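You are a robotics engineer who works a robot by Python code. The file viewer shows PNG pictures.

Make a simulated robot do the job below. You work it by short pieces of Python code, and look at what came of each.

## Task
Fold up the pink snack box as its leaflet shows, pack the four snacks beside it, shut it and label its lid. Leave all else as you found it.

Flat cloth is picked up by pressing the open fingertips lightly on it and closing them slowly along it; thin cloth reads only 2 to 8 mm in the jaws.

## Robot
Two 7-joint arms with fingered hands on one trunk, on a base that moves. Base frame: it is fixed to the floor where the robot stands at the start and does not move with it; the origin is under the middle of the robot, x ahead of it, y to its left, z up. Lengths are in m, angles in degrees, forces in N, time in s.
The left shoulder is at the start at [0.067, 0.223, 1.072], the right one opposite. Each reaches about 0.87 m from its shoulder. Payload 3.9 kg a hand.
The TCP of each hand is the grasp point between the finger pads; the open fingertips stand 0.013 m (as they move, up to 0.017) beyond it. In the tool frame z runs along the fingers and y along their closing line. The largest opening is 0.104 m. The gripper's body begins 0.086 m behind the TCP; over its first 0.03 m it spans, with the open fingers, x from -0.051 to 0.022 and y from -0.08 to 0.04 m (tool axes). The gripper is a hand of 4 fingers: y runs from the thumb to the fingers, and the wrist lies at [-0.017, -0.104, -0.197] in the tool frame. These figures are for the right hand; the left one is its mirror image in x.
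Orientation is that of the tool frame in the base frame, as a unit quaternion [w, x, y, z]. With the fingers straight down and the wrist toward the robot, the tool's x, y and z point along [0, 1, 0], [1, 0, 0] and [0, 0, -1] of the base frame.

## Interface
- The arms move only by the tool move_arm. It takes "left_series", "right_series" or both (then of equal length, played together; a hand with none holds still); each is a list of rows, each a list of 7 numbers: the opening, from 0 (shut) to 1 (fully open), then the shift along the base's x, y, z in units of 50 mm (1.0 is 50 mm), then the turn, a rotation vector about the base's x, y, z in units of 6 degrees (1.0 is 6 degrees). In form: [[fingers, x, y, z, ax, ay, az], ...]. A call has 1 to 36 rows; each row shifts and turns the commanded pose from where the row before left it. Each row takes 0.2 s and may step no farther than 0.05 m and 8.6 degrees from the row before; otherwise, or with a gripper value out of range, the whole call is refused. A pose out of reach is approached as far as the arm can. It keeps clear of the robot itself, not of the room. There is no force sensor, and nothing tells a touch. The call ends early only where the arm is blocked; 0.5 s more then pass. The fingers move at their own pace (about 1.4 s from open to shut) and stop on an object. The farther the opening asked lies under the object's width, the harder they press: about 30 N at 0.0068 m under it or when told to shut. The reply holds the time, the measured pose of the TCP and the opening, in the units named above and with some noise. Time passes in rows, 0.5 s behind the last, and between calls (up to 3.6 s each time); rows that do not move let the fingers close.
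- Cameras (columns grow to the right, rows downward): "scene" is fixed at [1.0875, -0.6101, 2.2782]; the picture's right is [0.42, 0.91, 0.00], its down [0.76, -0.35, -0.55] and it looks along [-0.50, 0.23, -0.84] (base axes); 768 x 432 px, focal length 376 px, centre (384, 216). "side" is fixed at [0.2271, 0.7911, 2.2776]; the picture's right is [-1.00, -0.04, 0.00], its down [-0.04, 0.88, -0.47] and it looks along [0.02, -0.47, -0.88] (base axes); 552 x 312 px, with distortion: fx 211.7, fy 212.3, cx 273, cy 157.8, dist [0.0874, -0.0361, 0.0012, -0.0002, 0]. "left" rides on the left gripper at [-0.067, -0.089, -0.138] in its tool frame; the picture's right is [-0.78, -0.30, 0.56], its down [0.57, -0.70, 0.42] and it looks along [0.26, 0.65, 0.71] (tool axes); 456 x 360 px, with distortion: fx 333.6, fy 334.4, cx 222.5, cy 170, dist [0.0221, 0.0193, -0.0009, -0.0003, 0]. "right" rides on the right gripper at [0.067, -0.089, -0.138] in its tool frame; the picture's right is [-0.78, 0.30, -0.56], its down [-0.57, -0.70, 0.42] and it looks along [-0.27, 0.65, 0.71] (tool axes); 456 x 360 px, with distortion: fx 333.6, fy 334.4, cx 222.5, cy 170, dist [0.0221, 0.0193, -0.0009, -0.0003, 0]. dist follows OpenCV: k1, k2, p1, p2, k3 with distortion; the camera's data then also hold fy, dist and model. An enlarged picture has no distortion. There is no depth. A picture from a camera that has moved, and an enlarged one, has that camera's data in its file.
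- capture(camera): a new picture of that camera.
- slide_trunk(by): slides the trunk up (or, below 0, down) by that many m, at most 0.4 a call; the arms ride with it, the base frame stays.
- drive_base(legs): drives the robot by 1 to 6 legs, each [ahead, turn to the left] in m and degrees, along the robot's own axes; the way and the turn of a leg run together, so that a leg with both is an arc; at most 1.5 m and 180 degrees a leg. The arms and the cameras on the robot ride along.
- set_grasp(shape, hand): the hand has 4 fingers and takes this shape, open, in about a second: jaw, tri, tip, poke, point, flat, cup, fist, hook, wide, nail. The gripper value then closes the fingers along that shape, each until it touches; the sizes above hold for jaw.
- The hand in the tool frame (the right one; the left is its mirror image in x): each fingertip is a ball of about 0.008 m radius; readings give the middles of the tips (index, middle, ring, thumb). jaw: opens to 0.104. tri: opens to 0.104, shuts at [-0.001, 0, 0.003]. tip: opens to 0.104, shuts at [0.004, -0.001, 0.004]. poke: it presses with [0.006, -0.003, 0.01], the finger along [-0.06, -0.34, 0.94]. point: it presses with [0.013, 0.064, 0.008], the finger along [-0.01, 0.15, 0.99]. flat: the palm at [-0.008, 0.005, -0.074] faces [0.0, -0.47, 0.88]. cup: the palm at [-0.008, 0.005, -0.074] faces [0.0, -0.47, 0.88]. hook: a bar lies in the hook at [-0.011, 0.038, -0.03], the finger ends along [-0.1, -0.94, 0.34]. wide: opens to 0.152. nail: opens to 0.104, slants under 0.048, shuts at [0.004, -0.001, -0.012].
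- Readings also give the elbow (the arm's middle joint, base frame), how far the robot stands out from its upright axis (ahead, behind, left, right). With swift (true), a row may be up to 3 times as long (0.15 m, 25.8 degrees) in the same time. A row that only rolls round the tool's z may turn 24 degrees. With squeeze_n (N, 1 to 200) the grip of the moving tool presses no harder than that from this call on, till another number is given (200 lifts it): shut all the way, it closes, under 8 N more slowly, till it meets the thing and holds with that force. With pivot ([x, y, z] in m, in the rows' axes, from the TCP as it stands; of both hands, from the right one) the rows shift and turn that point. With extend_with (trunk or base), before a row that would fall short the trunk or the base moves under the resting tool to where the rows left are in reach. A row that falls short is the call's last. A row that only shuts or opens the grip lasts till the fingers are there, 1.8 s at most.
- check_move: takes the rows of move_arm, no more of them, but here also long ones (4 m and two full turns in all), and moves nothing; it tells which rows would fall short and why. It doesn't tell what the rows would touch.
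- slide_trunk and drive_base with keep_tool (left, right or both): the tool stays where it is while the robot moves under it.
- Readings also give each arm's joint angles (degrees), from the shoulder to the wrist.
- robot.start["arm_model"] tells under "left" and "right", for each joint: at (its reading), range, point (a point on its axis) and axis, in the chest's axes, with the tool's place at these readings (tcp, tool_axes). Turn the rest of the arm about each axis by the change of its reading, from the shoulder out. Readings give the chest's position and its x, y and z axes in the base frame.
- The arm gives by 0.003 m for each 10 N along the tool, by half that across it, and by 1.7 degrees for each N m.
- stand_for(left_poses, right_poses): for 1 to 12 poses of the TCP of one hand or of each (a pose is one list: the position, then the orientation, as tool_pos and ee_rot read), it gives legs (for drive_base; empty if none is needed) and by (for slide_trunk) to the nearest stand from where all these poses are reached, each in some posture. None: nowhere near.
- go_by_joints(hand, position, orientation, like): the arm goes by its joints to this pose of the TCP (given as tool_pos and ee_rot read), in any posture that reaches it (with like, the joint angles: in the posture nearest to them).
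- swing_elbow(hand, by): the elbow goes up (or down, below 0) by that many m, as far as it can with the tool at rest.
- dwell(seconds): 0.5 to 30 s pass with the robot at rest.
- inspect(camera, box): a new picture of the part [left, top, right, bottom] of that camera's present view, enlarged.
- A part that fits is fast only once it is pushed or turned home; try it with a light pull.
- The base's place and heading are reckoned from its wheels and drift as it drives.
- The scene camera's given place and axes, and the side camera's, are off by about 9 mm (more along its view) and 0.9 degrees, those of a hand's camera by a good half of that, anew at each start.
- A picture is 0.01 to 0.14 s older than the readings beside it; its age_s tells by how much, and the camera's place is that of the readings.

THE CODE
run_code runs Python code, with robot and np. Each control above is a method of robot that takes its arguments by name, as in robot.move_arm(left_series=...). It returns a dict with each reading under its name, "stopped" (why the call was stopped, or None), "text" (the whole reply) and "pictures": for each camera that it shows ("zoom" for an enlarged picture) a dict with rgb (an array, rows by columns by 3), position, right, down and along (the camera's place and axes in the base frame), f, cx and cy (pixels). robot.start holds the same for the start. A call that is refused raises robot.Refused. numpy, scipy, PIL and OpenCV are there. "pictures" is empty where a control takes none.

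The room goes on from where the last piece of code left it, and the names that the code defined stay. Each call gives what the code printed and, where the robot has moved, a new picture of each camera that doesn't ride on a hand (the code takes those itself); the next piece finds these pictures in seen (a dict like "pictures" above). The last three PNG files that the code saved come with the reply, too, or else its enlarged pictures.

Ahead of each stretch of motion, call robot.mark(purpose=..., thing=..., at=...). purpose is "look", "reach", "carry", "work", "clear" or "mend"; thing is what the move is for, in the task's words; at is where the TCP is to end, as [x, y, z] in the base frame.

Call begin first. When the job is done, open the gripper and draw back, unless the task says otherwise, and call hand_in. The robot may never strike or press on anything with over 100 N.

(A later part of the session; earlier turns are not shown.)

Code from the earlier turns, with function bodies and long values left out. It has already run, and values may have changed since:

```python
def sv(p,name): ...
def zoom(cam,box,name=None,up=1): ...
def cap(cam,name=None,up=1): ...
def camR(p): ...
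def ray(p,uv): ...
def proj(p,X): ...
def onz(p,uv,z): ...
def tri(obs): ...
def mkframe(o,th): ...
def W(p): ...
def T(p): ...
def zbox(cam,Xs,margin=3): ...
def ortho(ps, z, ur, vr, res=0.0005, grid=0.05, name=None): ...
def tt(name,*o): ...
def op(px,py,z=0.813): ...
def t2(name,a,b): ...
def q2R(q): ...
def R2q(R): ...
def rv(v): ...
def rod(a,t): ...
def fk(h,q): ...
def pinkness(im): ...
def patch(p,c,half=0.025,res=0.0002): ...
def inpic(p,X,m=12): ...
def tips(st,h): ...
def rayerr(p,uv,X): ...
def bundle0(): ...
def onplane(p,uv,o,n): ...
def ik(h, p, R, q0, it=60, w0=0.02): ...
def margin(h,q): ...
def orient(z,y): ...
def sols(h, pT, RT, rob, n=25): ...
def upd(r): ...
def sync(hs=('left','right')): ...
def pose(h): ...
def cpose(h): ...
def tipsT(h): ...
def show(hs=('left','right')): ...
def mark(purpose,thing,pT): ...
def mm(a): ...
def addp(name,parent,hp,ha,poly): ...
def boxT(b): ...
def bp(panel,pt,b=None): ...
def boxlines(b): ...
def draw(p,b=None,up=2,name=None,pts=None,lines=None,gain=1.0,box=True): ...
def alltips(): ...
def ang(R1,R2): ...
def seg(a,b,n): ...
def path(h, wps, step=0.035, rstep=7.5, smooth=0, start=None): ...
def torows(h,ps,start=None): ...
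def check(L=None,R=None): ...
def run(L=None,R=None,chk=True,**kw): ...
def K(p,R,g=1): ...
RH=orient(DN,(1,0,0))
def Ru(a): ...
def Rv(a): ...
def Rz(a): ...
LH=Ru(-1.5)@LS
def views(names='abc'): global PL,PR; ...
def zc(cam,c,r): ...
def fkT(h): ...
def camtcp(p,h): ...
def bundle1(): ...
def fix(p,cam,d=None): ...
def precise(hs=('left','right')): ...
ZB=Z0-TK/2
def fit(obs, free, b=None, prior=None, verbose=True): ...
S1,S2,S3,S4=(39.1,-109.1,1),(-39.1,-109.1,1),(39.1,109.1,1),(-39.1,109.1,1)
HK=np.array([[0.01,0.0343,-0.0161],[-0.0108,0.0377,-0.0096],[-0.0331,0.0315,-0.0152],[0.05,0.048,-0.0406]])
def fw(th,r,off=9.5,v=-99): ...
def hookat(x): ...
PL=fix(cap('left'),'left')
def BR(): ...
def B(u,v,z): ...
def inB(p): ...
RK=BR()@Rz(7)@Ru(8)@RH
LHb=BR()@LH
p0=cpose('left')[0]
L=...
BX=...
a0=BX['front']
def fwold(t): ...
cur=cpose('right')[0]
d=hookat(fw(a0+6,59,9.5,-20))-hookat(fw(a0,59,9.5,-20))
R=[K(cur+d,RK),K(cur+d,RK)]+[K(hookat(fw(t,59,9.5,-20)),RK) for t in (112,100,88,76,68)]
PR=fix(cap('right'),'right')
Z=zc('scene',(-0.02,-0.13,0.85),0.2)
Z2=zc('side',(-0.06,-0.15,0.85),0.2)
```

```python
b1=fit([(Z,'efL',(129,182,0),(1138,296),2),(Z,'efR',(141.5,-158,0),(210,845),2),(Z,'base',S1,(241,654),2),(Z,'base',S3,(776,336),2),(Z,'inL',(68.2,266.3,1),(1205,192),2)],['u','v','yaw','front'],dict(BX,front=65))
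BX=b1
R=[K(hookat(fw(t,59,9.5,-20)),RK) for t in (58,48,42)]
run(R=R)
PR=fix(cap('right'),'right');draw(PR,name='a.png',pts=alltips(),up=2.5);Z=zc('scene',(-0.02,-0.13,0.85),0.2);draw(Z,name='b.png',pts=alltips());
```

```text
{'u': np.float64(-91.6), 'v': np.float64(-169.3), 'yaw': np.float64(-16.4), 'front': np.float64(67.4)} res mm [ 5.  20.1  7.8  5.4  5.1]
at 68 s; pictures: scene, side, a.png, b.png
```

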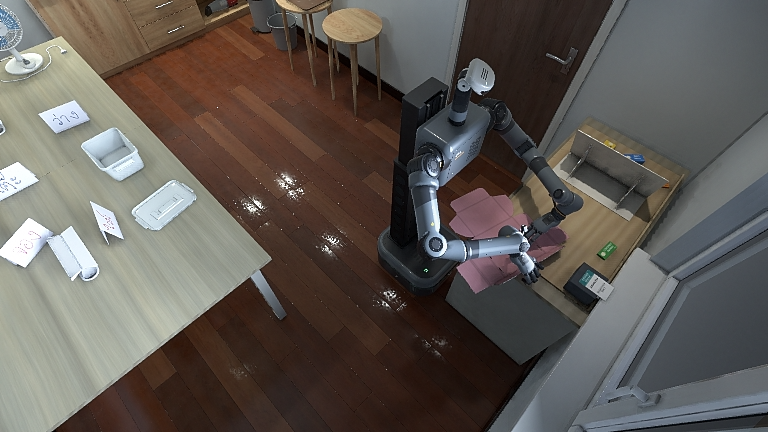

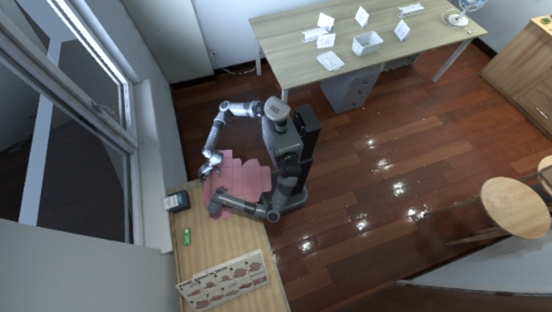

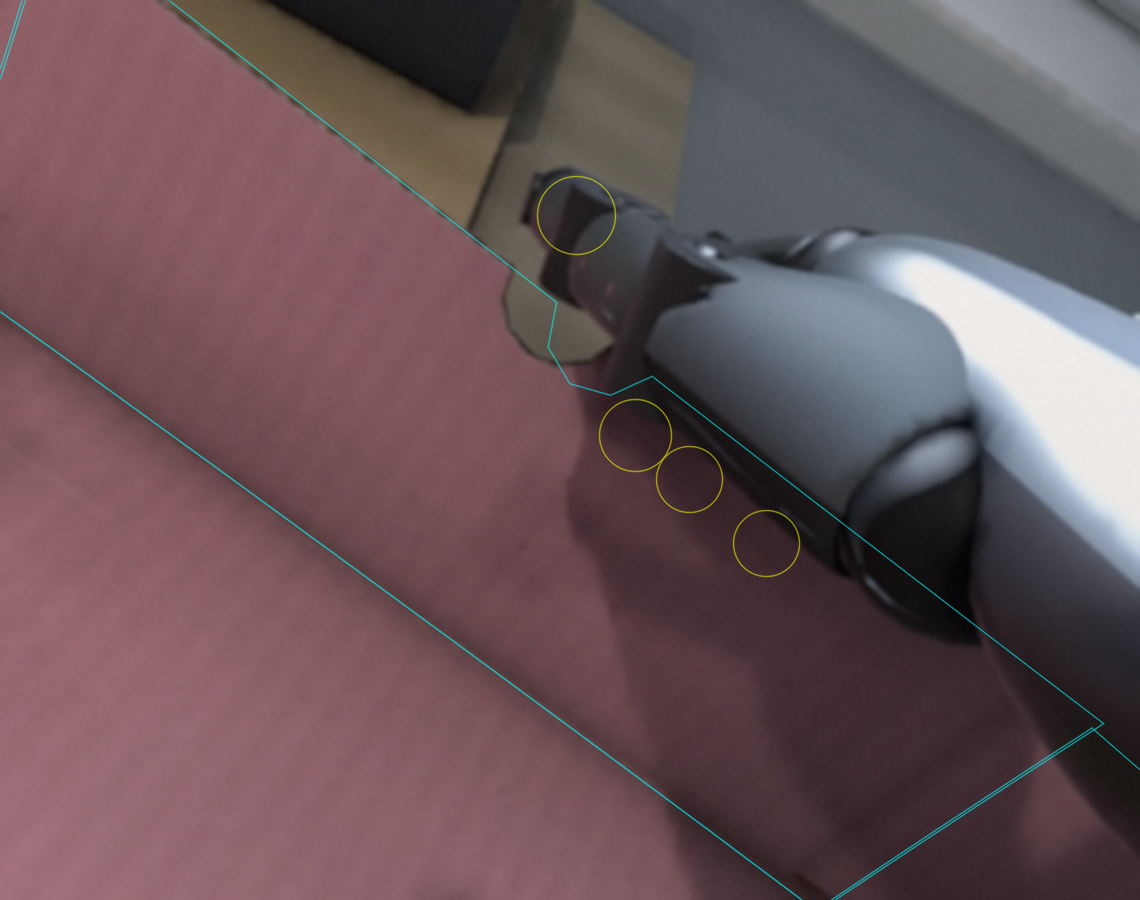

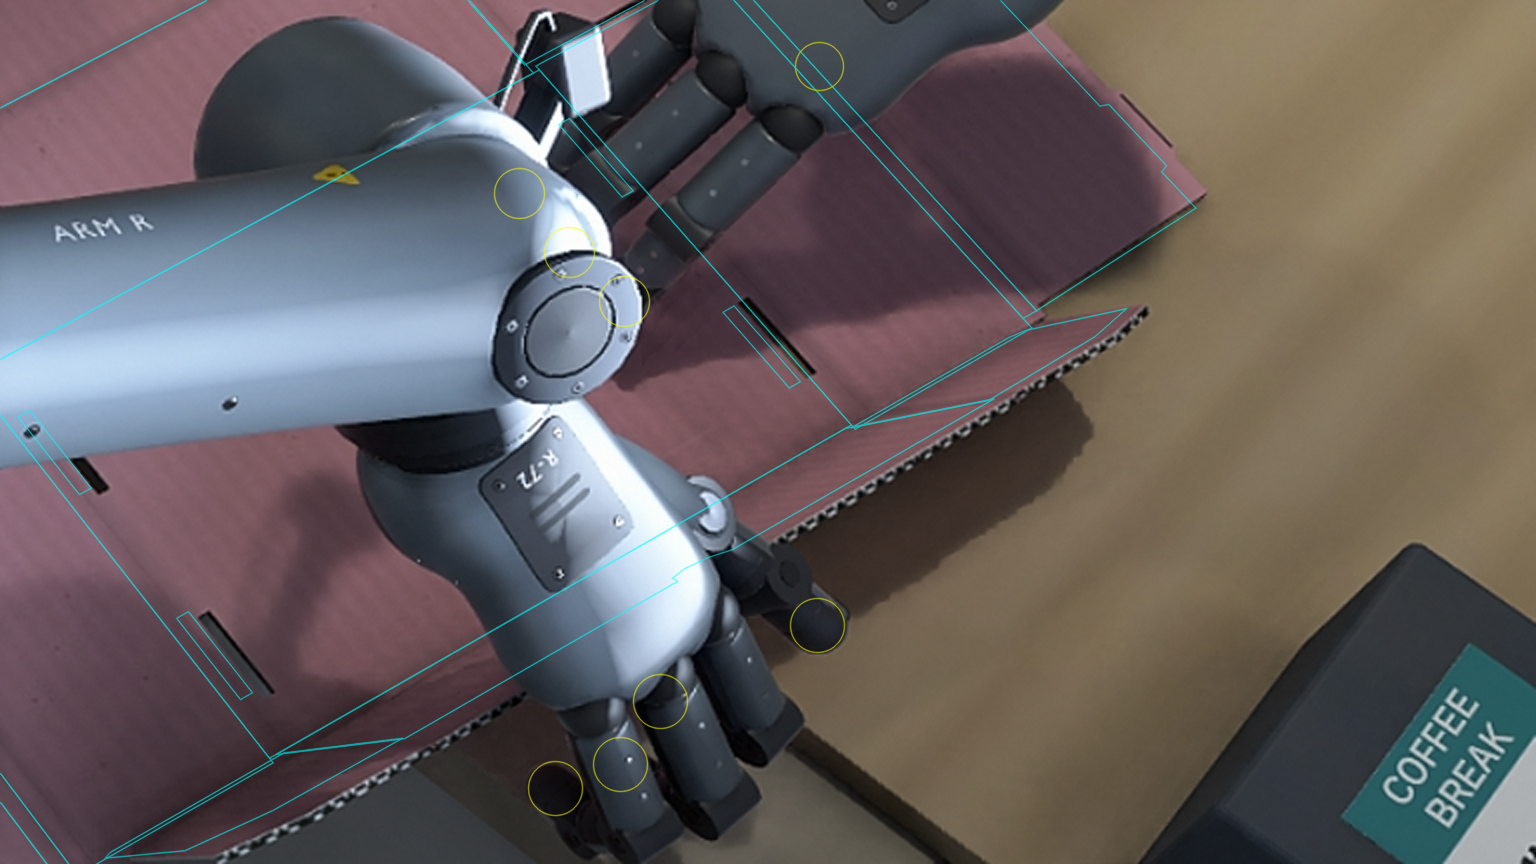

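```python
b=dict(BX,u=-0.0884,v=-0.1623,yaw=-15)
BX=fit([(Z,'efL',(129,182,0),(1146,310),2),(Z,'base',S1,(237,652),2),(Z,'base',S3,(778,336),2),(Z,'inL',(68.2,266.3,1),(1205,193),2),(PR,'front',(146.5,10.5,0),(513,266),2.5)],['u','v','yaw','front'],dict(b,front=62))
show();print(inB(alltips()).round(0))
Z2=zc('side',(-0.02,-0.17,0.85),0.14);draw(Z2,name='c.png',pts=alltips(),up=2.5);draw(Z,name='b.png',pts=alltips());PL=fix(cap('left'),'left');draw(PL,name='a.png',pts=alltips(),up=2.5);
```

```text
{'u': np.float64(-89.0), 'v': np.float64(-163.2), 'yaw': np.float64(-15.7), 'front': np.float64(62.9)} res mm [1.3 0.6 0.4 1.2 2.8]
t 67.1 stopped None robot [0.1648, 0.0657, 22.0] chest [0.1625, 0.0653, 1.2009]
left jaw p [-0.0796 -0.0349  0.8253] err mm [ 0.1 -2.2  8.3] rot err [-0.3 -0.6 -0.7] w 0.094 q [26.1, 34.5, -27.7, 98.6, 79.3, -87.7, -66.1] elb [-0.35  0.21  0.99]
   tips [[-107.7, -88.7, 823.5], [-84.5, -95.4, 823.1], [-62.3, -101.8, 827.7], [-64.9, 21.0, 822.4]]
right hook p [-0.014  -0.2258  0.8293] err mm [-0.4  0.4  0.7] rot err [ 0.1 -0.1  0.1] w 0.0401 q [51.1, 51.0, -63.1, 100.1, -144.9, 63.1, -102.6] elb [-0.29 -0.55  1.11]
   tips [[19.9, -222.9, 846.6], [22.6, -243.1, 837.8], [13.2, -264.3, 839.5], [39.6, -188.6, 876.4]]
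[[-38.  67.  10.]
 [-14.  66.  10.]
 [  9.  66.  14.]
 [-27. 184.   9.]
 [121. -28.  33.]
 [129. -47.  24.]
 [126. -70.  26.]
 [131.  10.  63.]]
at 72 s; pictures: c.png, b.png, a.png
```

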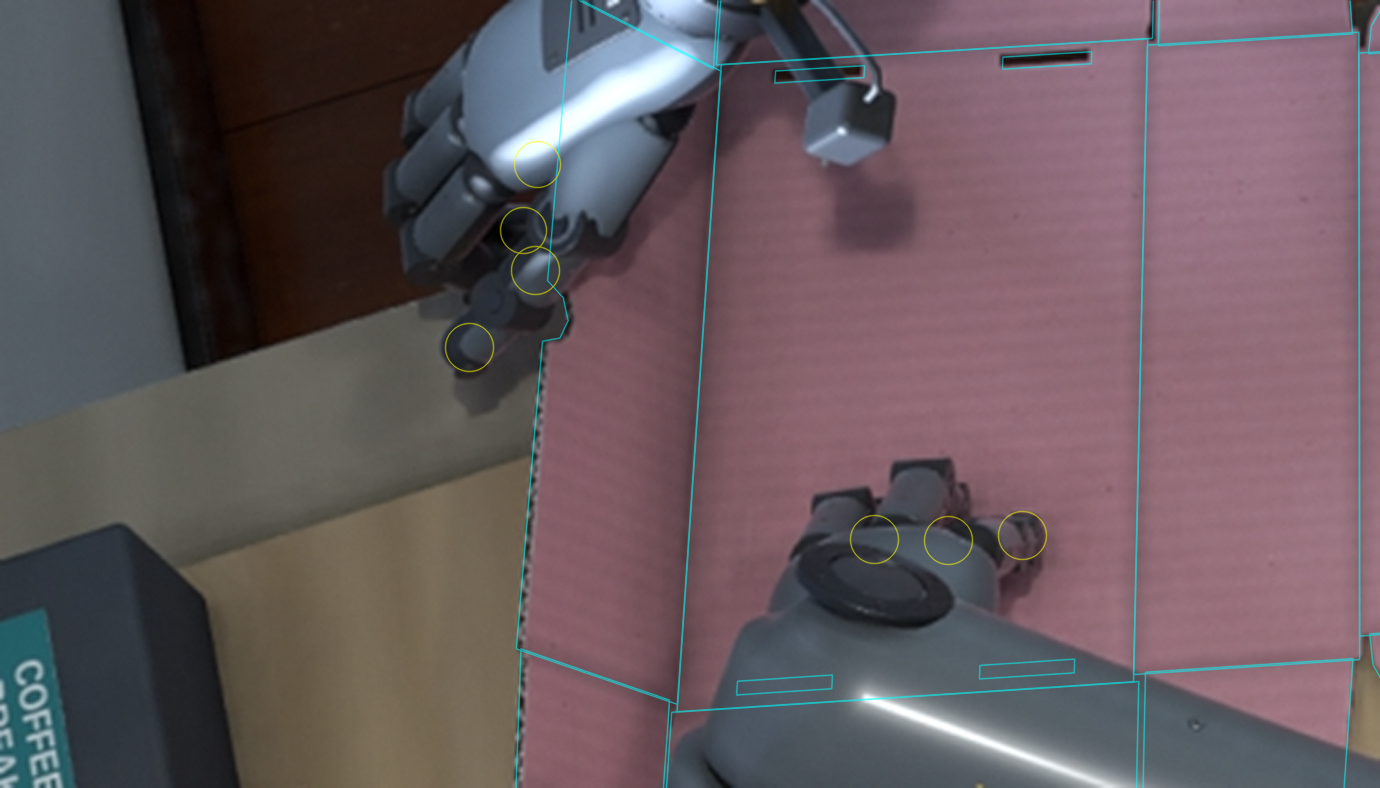

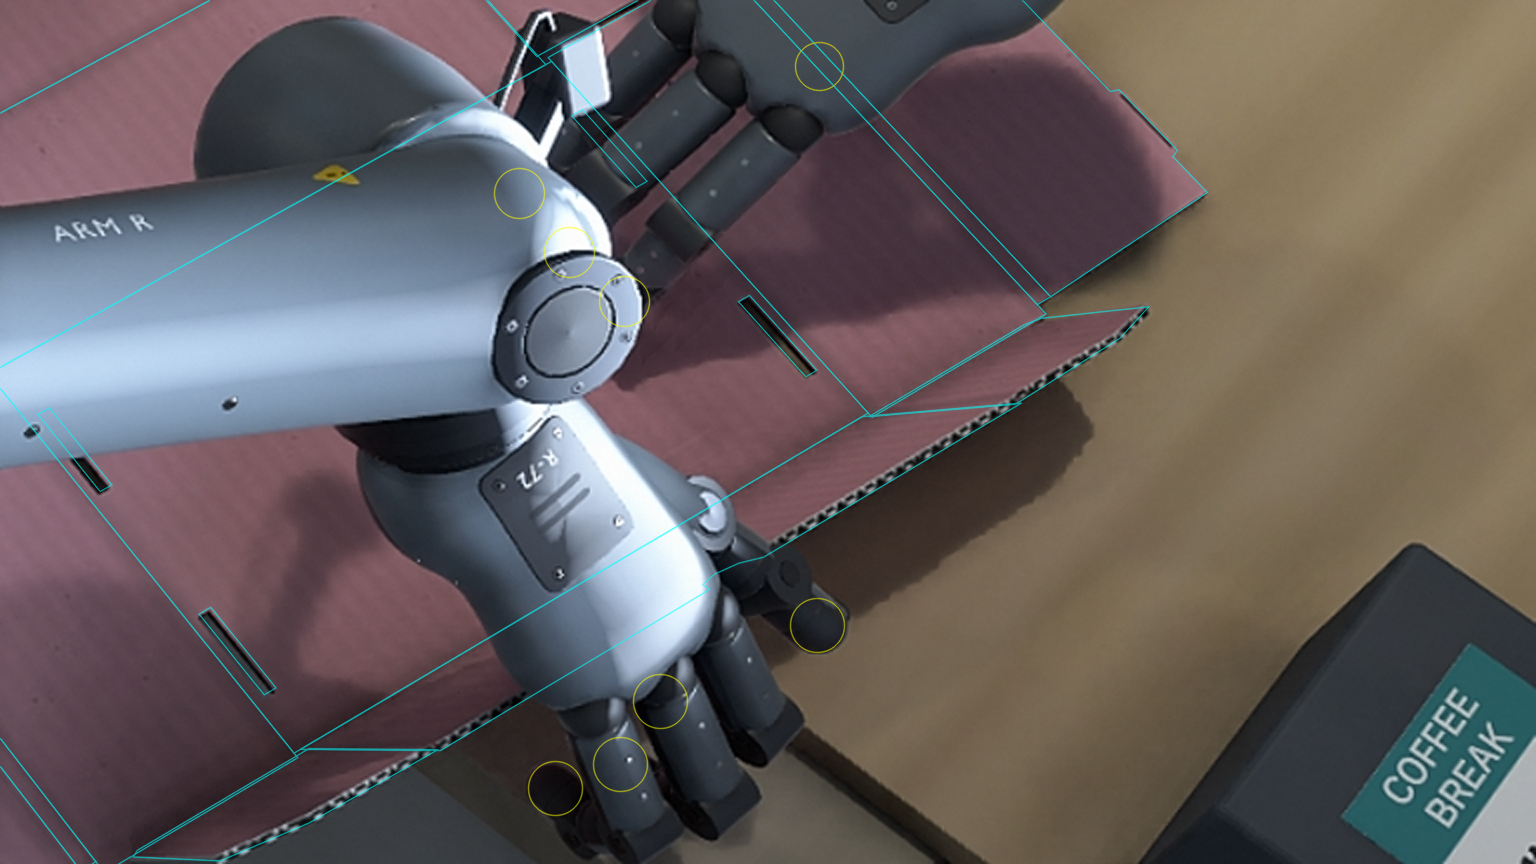

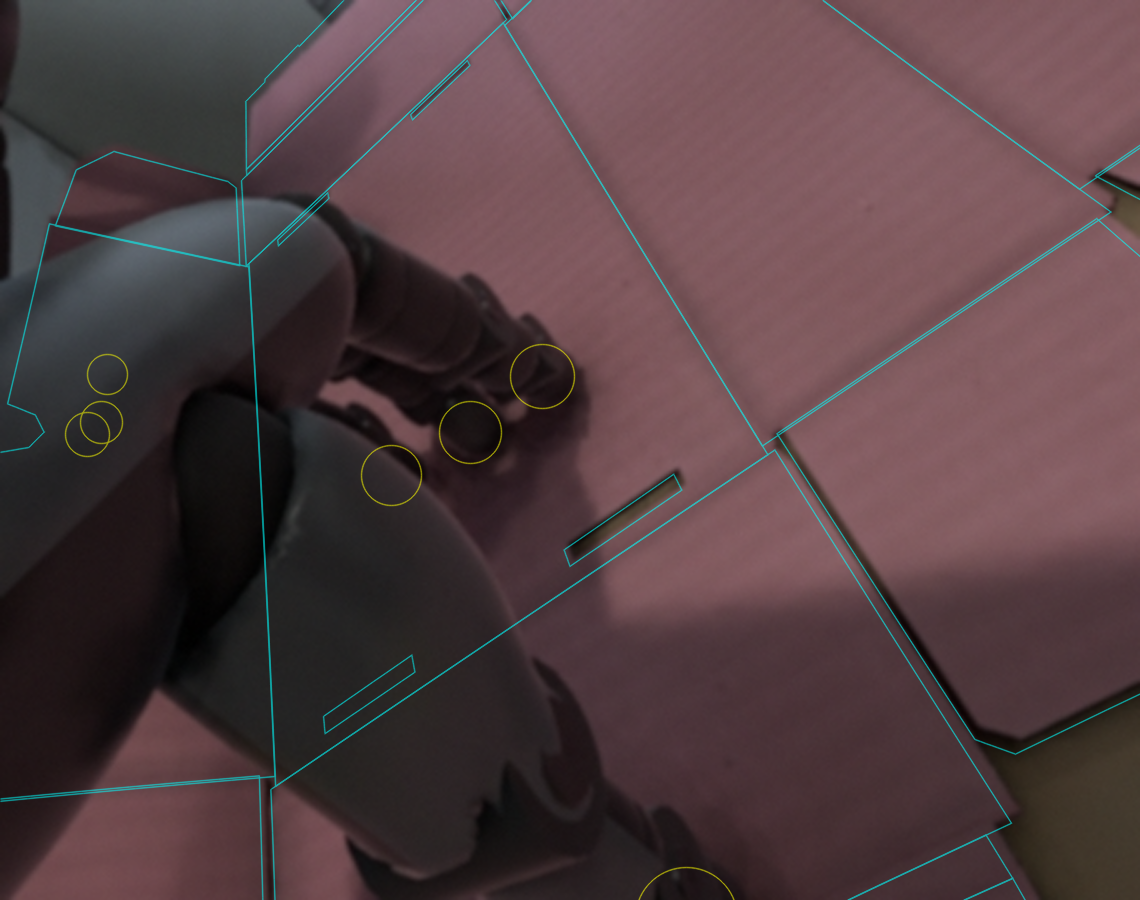

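```python
BX.update(u=-0.0885,v=-0.163,yaw=-15.4)
LF=BR()@Rz(-22)@orient((np.sin(np.radians(1.5)),0,-np.cos(np.radians(1.5))),(1,0,0))
RK=BR()@Rz(5)@Ru(4)@RH
def touch(panel,th,r,v,Rm,pts,rad=8.5,sgn=1,c=73.5):
    # hand position whose nearest point touches the outer face of the wall at radius r
    b=dict(BX);b[panel]=th;Rp,tp=boxT(b)[panel];P=(pts@Rm.T)@Rp*1000;i=np.argmax(P[:,2])
    x=np.array([sgn*(c+r)-P[i,0],v-P[0,1],-1-rad-P[i,2]])
    return Rp@x/1000+tp
mark('work','front wall of the snack box',touch('front',150,56,45,RK,HK[:3]))
p0=cpose('left')[0]
L=path('left',[((p0[0],p0[1],0.835),None,1,0.012),(B(-3,233,24),LF,1,0.03),(B(-3,233,11),LF,1,0.008),(B(-3,233,2.3),LF,1,0.0045)],smooth=0)
R=seg((*cpose('right'),1),K(touch('front',54,58,-25,RK,HK[:3]),RK),3);R+=seg(R[-1],K(touch('front',56,58,45,RK,HK[:3]),RK),len(L)-5)
run(L,R);show();print(inB(alltips()).round(0))
Z2=zc('side',(-0.04,-0.08,0.85),0.2);draw(Z2,name='c.png',pts=alltips(),up=2.5);views()
```

```text
t 75.6 stopped None robot [0.1648, 0.0656, 22.1] chest [0.1624, 0.0652, 1.2014]
left jaw p [-0.0294  0.0627  0.8239] err mm [0.1 0.2 8.1] rot err [ 0.3 -1.  -0. ] w 0.1017 q [7.4, 33.7, -16.4, 110.1, 42.0, -65.8, -11.0] elb [-0.44  0.23  0.96]
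   tips [[10.1, 16.6, 822.6], [24.6, 35.4, 823.4], [39.1, 53.9, 826.9], [-77.9, 99.9, 820.6]]
right hook p [-0.0036 -0.1525  0.8394] err mm [-1.4 -0.1 -0.1] rot err [ 0.  -0.1 -0.3] w 0.0401 q [57.5, 35.7, -64.2, 91.0, -148.8, 75.0, -99.8] elb [-0.25 -0.47  1.1 ]
   tips [[30.6, -150.0, 856.1], [32.2, -170.9, 848.7], [21.8, -191.4, 852.0], [52.4, -114.8, 883.2]]
[[ 47. 199.   9.]
 [ 56. 221.  10.]
 [ 65. 243.  13.]
 [-60. 256.   7.]
 [111.  44.  43.]
 [118.  24.  35.]
 [114.   2.  38.]
 [123.  84.  70.]]
at 76 s; pictures: scene, side, c.png, a.png, b.png
```

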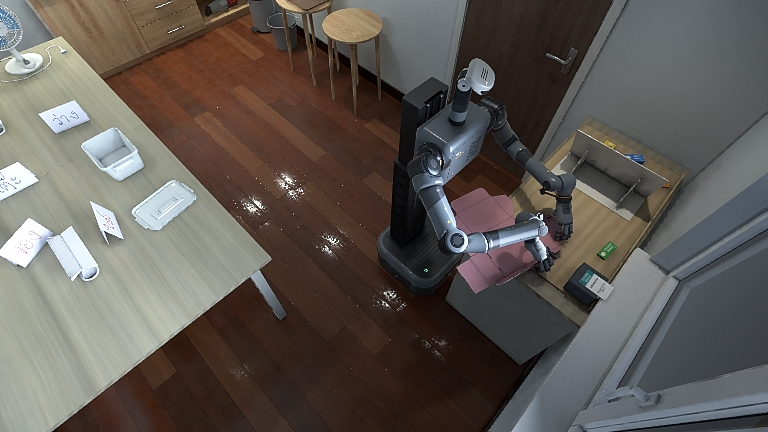

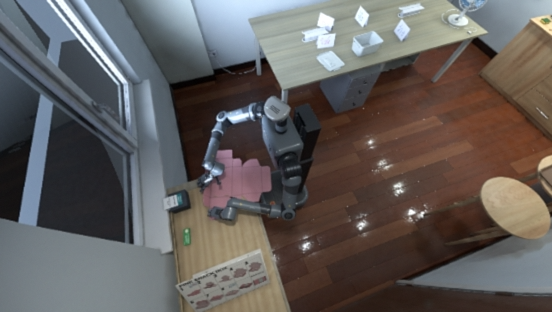

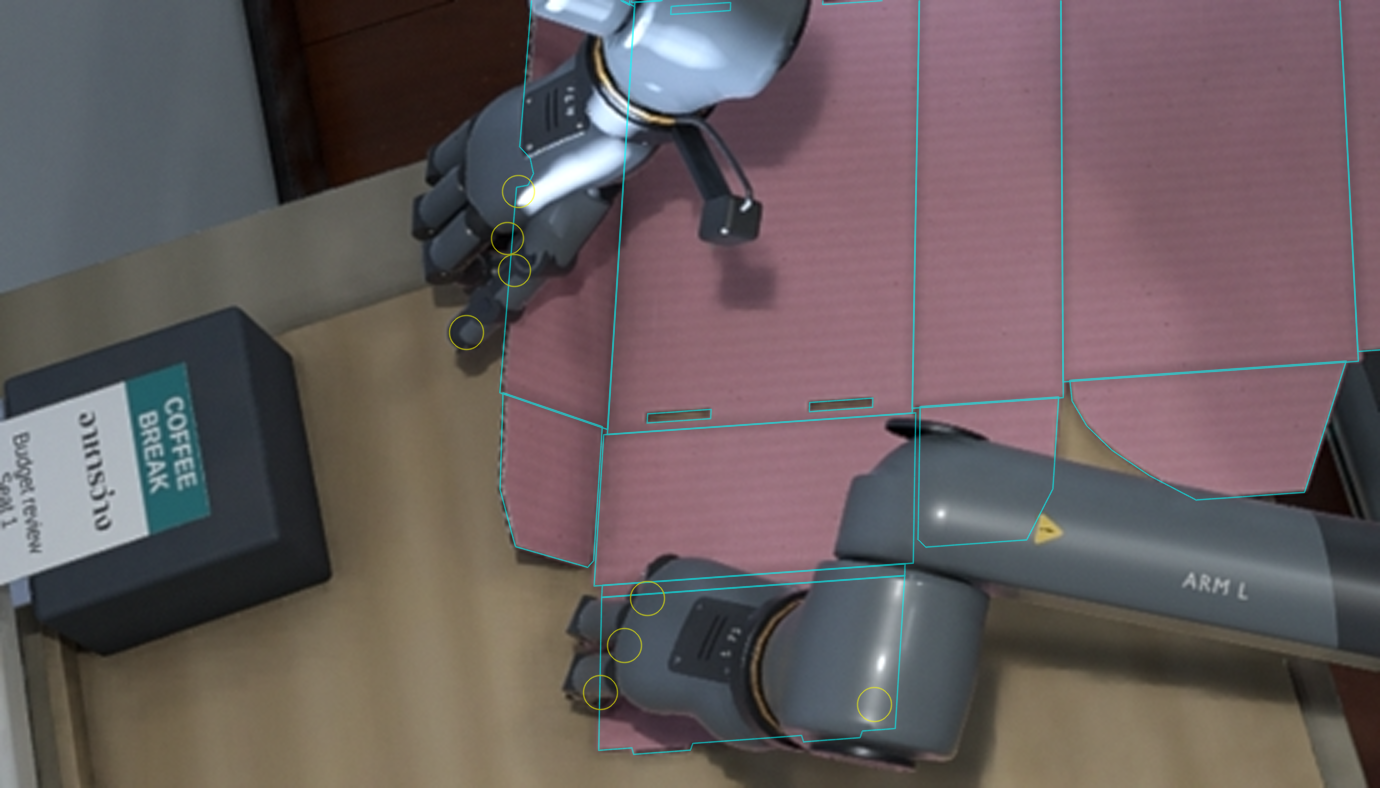

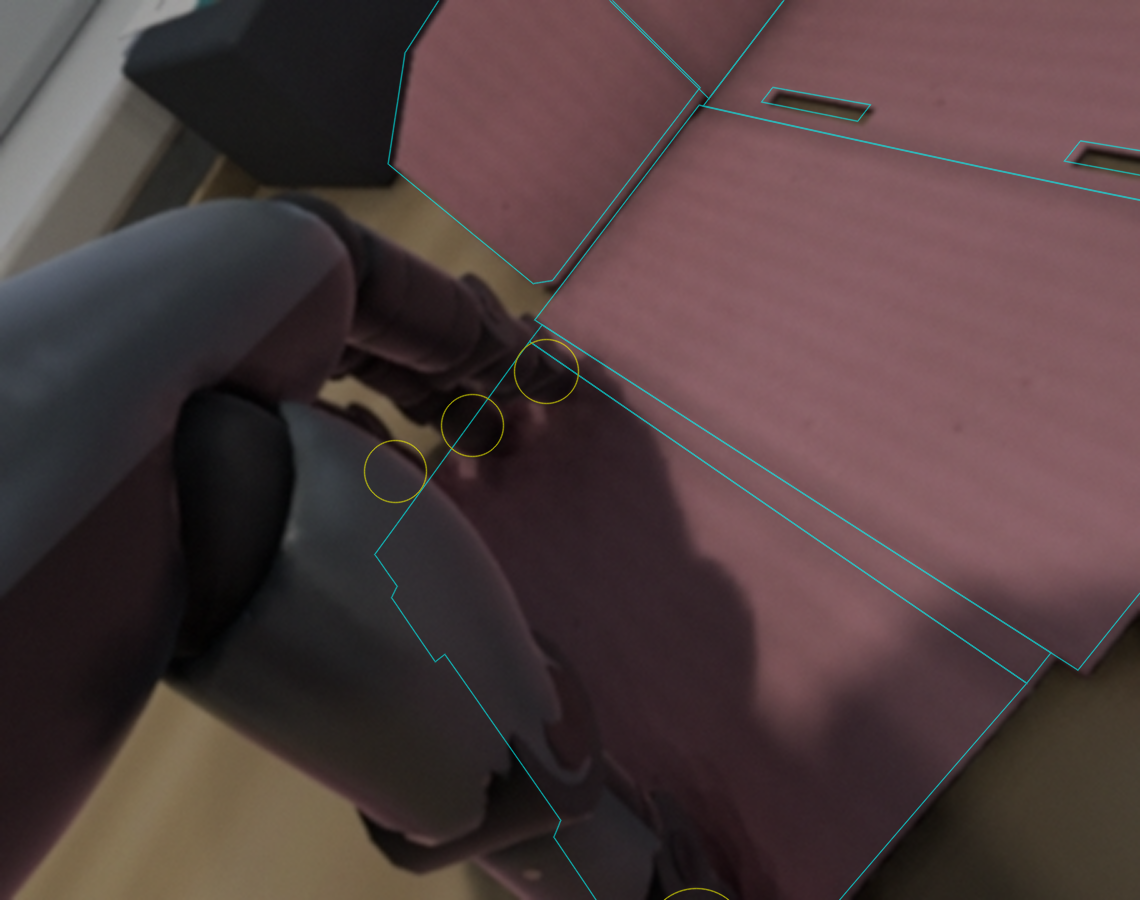

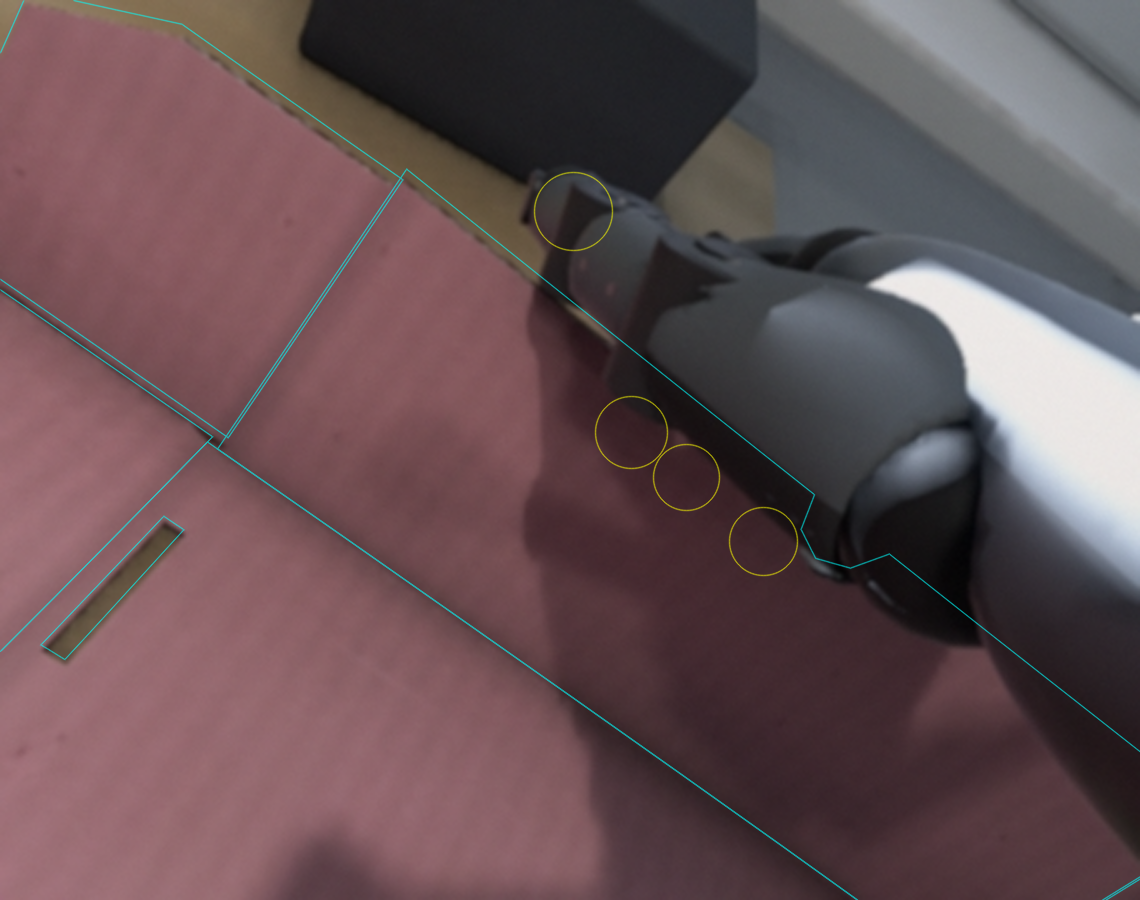

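```python
R=[K(touch('front',t,57,45,RK,HK[:3]),RK) for t in (66,78,90,102,114,125,135,144,151,156,159,159)]
run(R=R);show();print(inB(alltips()).round(0));BX['front']=158
Z2=zc('side',(-0.06,-0.1,0.85),0.2);draw(Z2,name='c.png',pts=alltips(),up=2.5);views()
```

```text
t 78.4 stopped None robot [0.1649, 0.0657, 22.0] chest [0.1613, 0.0651, 1.2018]
left jaw p [-0.0294  0.0624  0.824 ] err mm [ 0.1 -0.1  8.2] rot err [ 0.5 -1.1 -0.6] w 0.0971 q [7.5, 33.9, -16.5, 109.8, 42.4, -65.7, -11.6] elb [-0.44  0.23  0.96]
   tips [[9.7, 15.9, 822.6], [26.3, 33.3, 822.5], [39.0, 52.9, 827.1], [-77.5, 100.1, 820.7]]
right hook p [-0.0884 -0.129   0.8458] err mm [ 5.6 -1.9 11.8] rot err [-0.3 -1.8 -0.8] w 0.0399 q [56.5, 35.5, -68.7, 106.1, -154.0, 86.0, -88.0] elb [-0.25 -0.47  1.09]
   tips [[-54.2, -126.8, 863.7], [-52.4, -147.8, 856.6], [-63.9, -167.9, 860.4], [-33.4, -91.5, 891.1]]
[[ 47. 199.   9.]
 [ 59. 220.   9.]
 [ 66. 242.  14.]
 [-59. 257.   7.]
 [ 23.  44.  50.]
 [ 31.  24.  43.]
 [ 25.   2.  47.]
 [ 34.  84.  78.]]
at 79 s; pictures: scene, side, c.png, a.png, b.png
```

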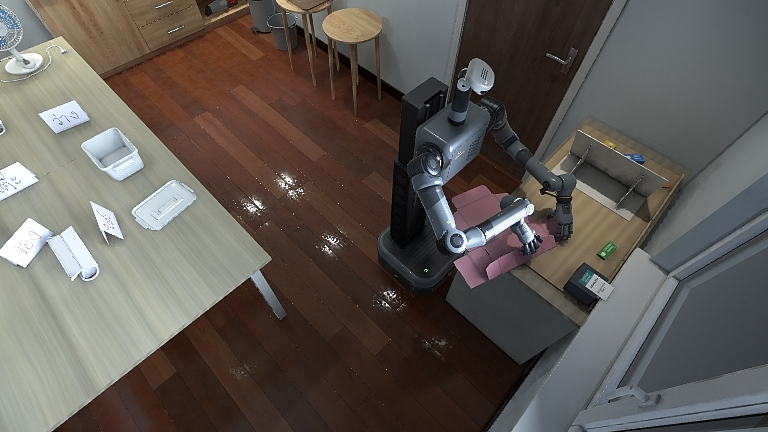

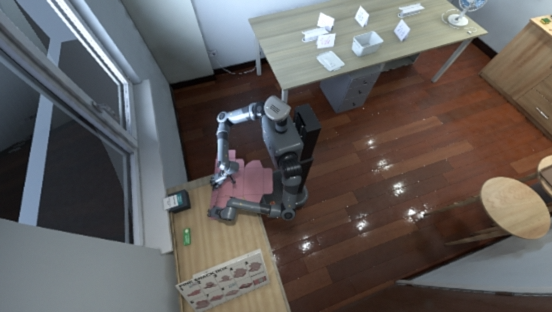

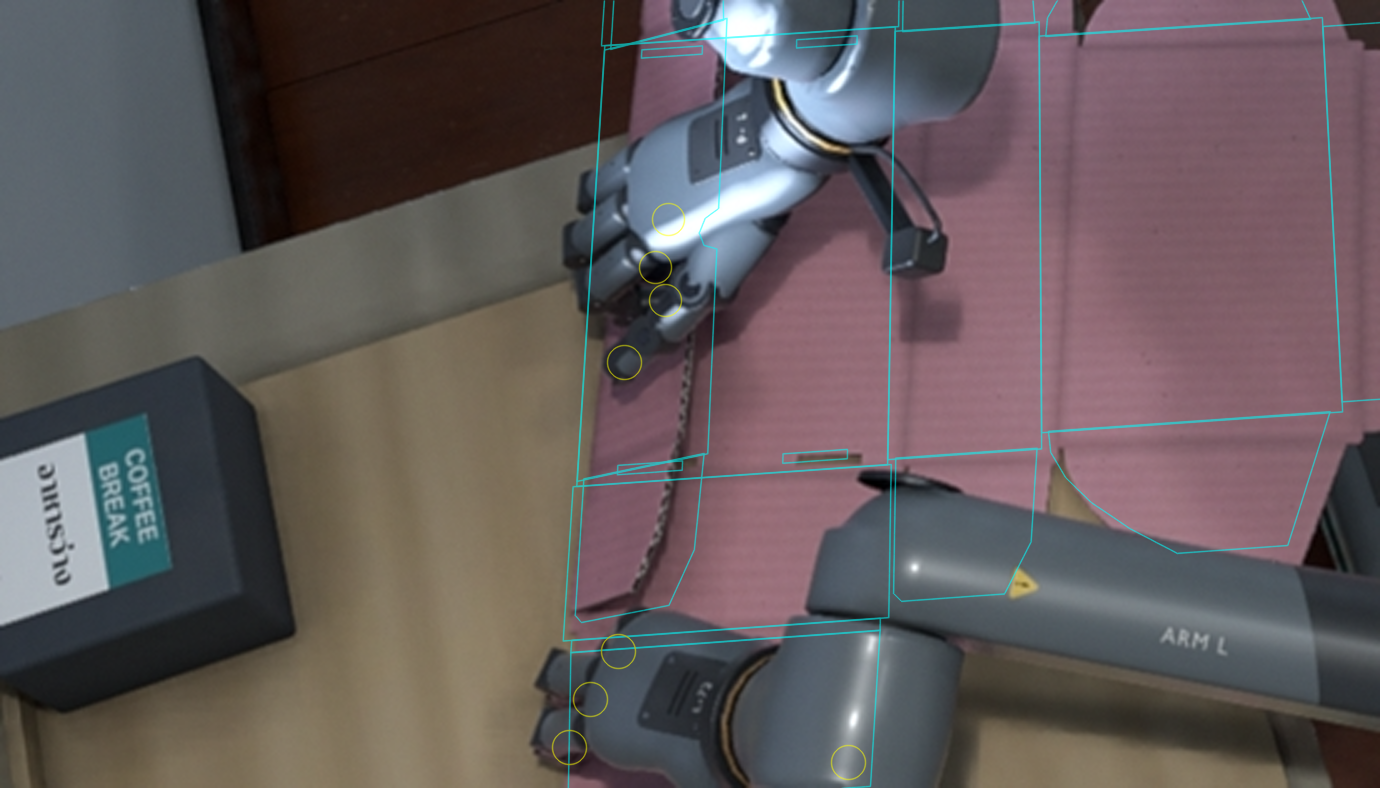

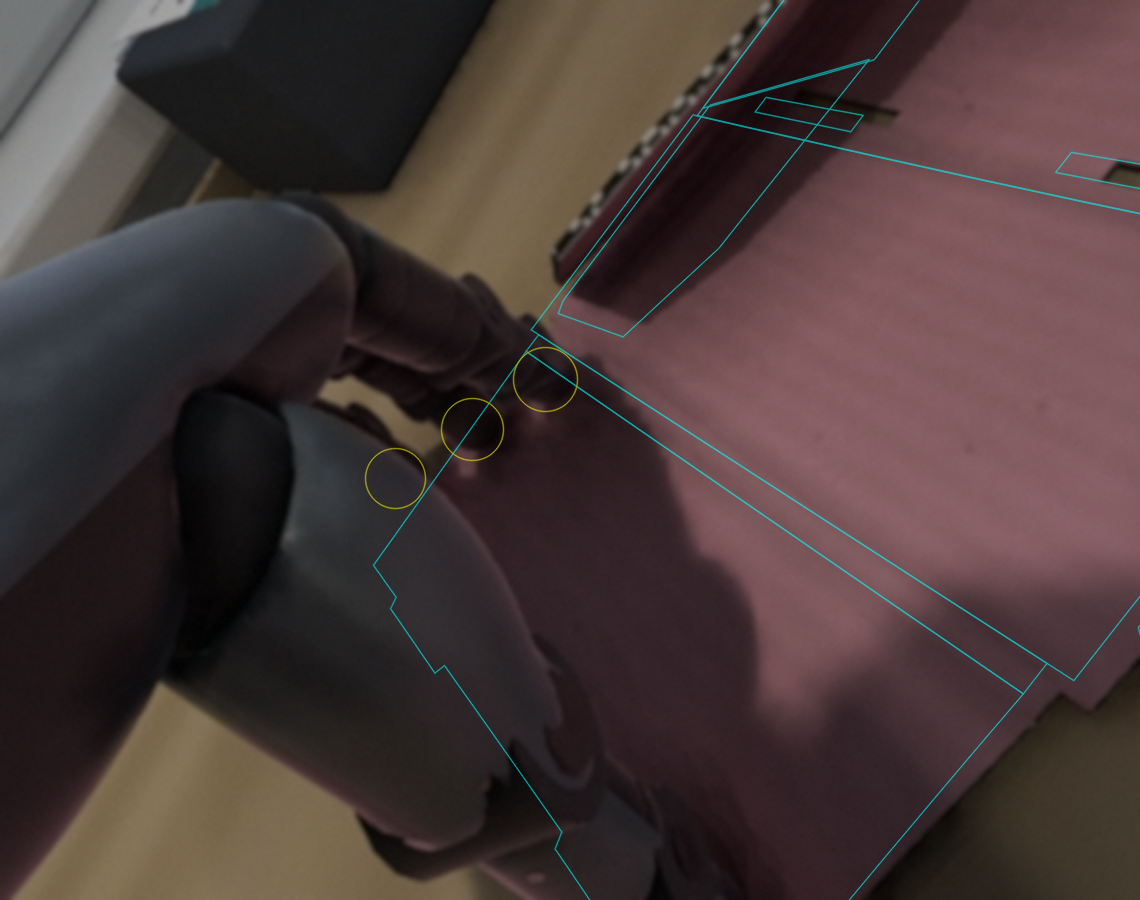

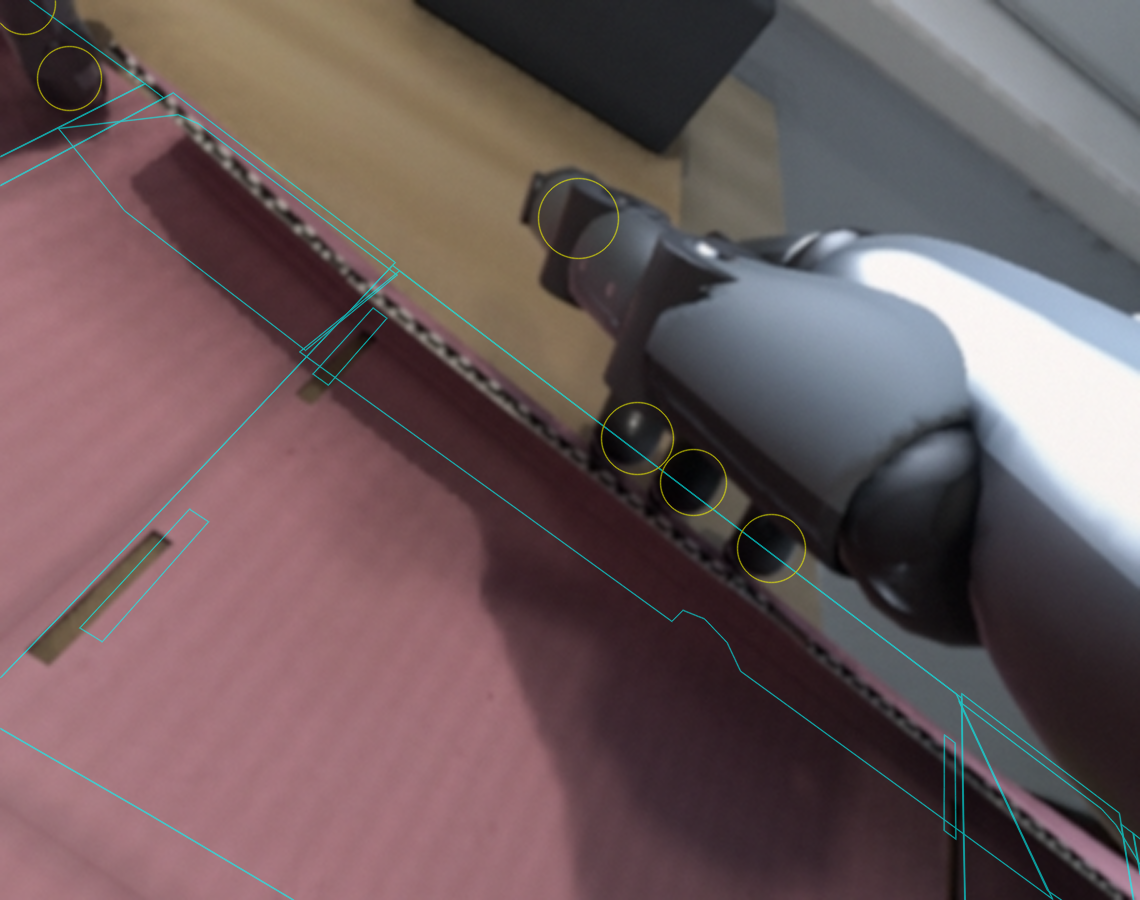

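```python
b=fit([(PR,'base',S4,(100,598),2.5),(PR,'base',(23.8,109.1,1),(306,398),2.5),(Z2,'base',S4,(830,457),2.5),(Z2,'lid',(-291,-105,1),(1362,42),2.5),(Z2,'lid',(-291,105,1),(1360,443),2.5),(Z2,'efL',(129,182,0),(636,593),2.5),(PL,'efL',(129,182,0),(556,275),2.5)],['u','v','yaw','front'],dict(BX,front=130))
BX=b
R=[K(touch('front',t,57,40,RK,HK[:3]),RK) for t in (135,122,108,94,80,68,60)]
run(R=R);show();BX['front']=75
Z2=zc('side',(-0.06,-0.1,0.85),0.2);draw(Z2,name='c.png',pts=alltips(),up=2.5);PL=fix(cap('left'),'left');draw(PL,name='a.png',up=2.5);Z=zc('scene',(-0.04,-0.13,0.85),0.2);draw(Z,name='b.png',pts=alltips());
```

```text
{'u': np.float64(-101.7), 'v': np.float64(-158.6), 'yaw': np.float64(-18.5), 'front': np.float64(134.2)} res mm [1.3 0.6 1.5 0.9 0.3 1.6 1.4]
t 81.5 stopped None robot [0.1648, 0.0657, 22.0] chest [0.1617, 0.0648, 1.2022]
left jaw p [-0.0289  0.0609  0.8248] err mm [ 0.6 -1.6  9. ] rot err [ 0.5 -0.6 -0.2] w 0.0938 q [7.7, 33.8, -16.6, 109.9, 42.1, -66.0, -10.9] elb [-0.44  0.23  0.96]
   tips [[10.4, 14.7, 823.1], [25.1, 32.9, 823.0], [39.6, 51.9, 827.3], [-76.3, 96.2, 821.4]]
right hook p [-0.0202 -0.1575  0.8412] err mm [-0.4  0.7 -0.2] rot err [-0.1 -0.1 -0.3] w 0.0397 q [58.3, 38.2, -66.6, 95.2, -147.9, 75.8, -96.7] elb [-0.25 -0.48  1.1 ]
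   tips [[13.4, -155.3, 857.8], [15.6, -175.5, 849.9], [4.9, -196.6, 853.8], [35.8, -119.7, 885.0]]
at 83 s; pictures: scene, side, c.png, a.png, b.png
```

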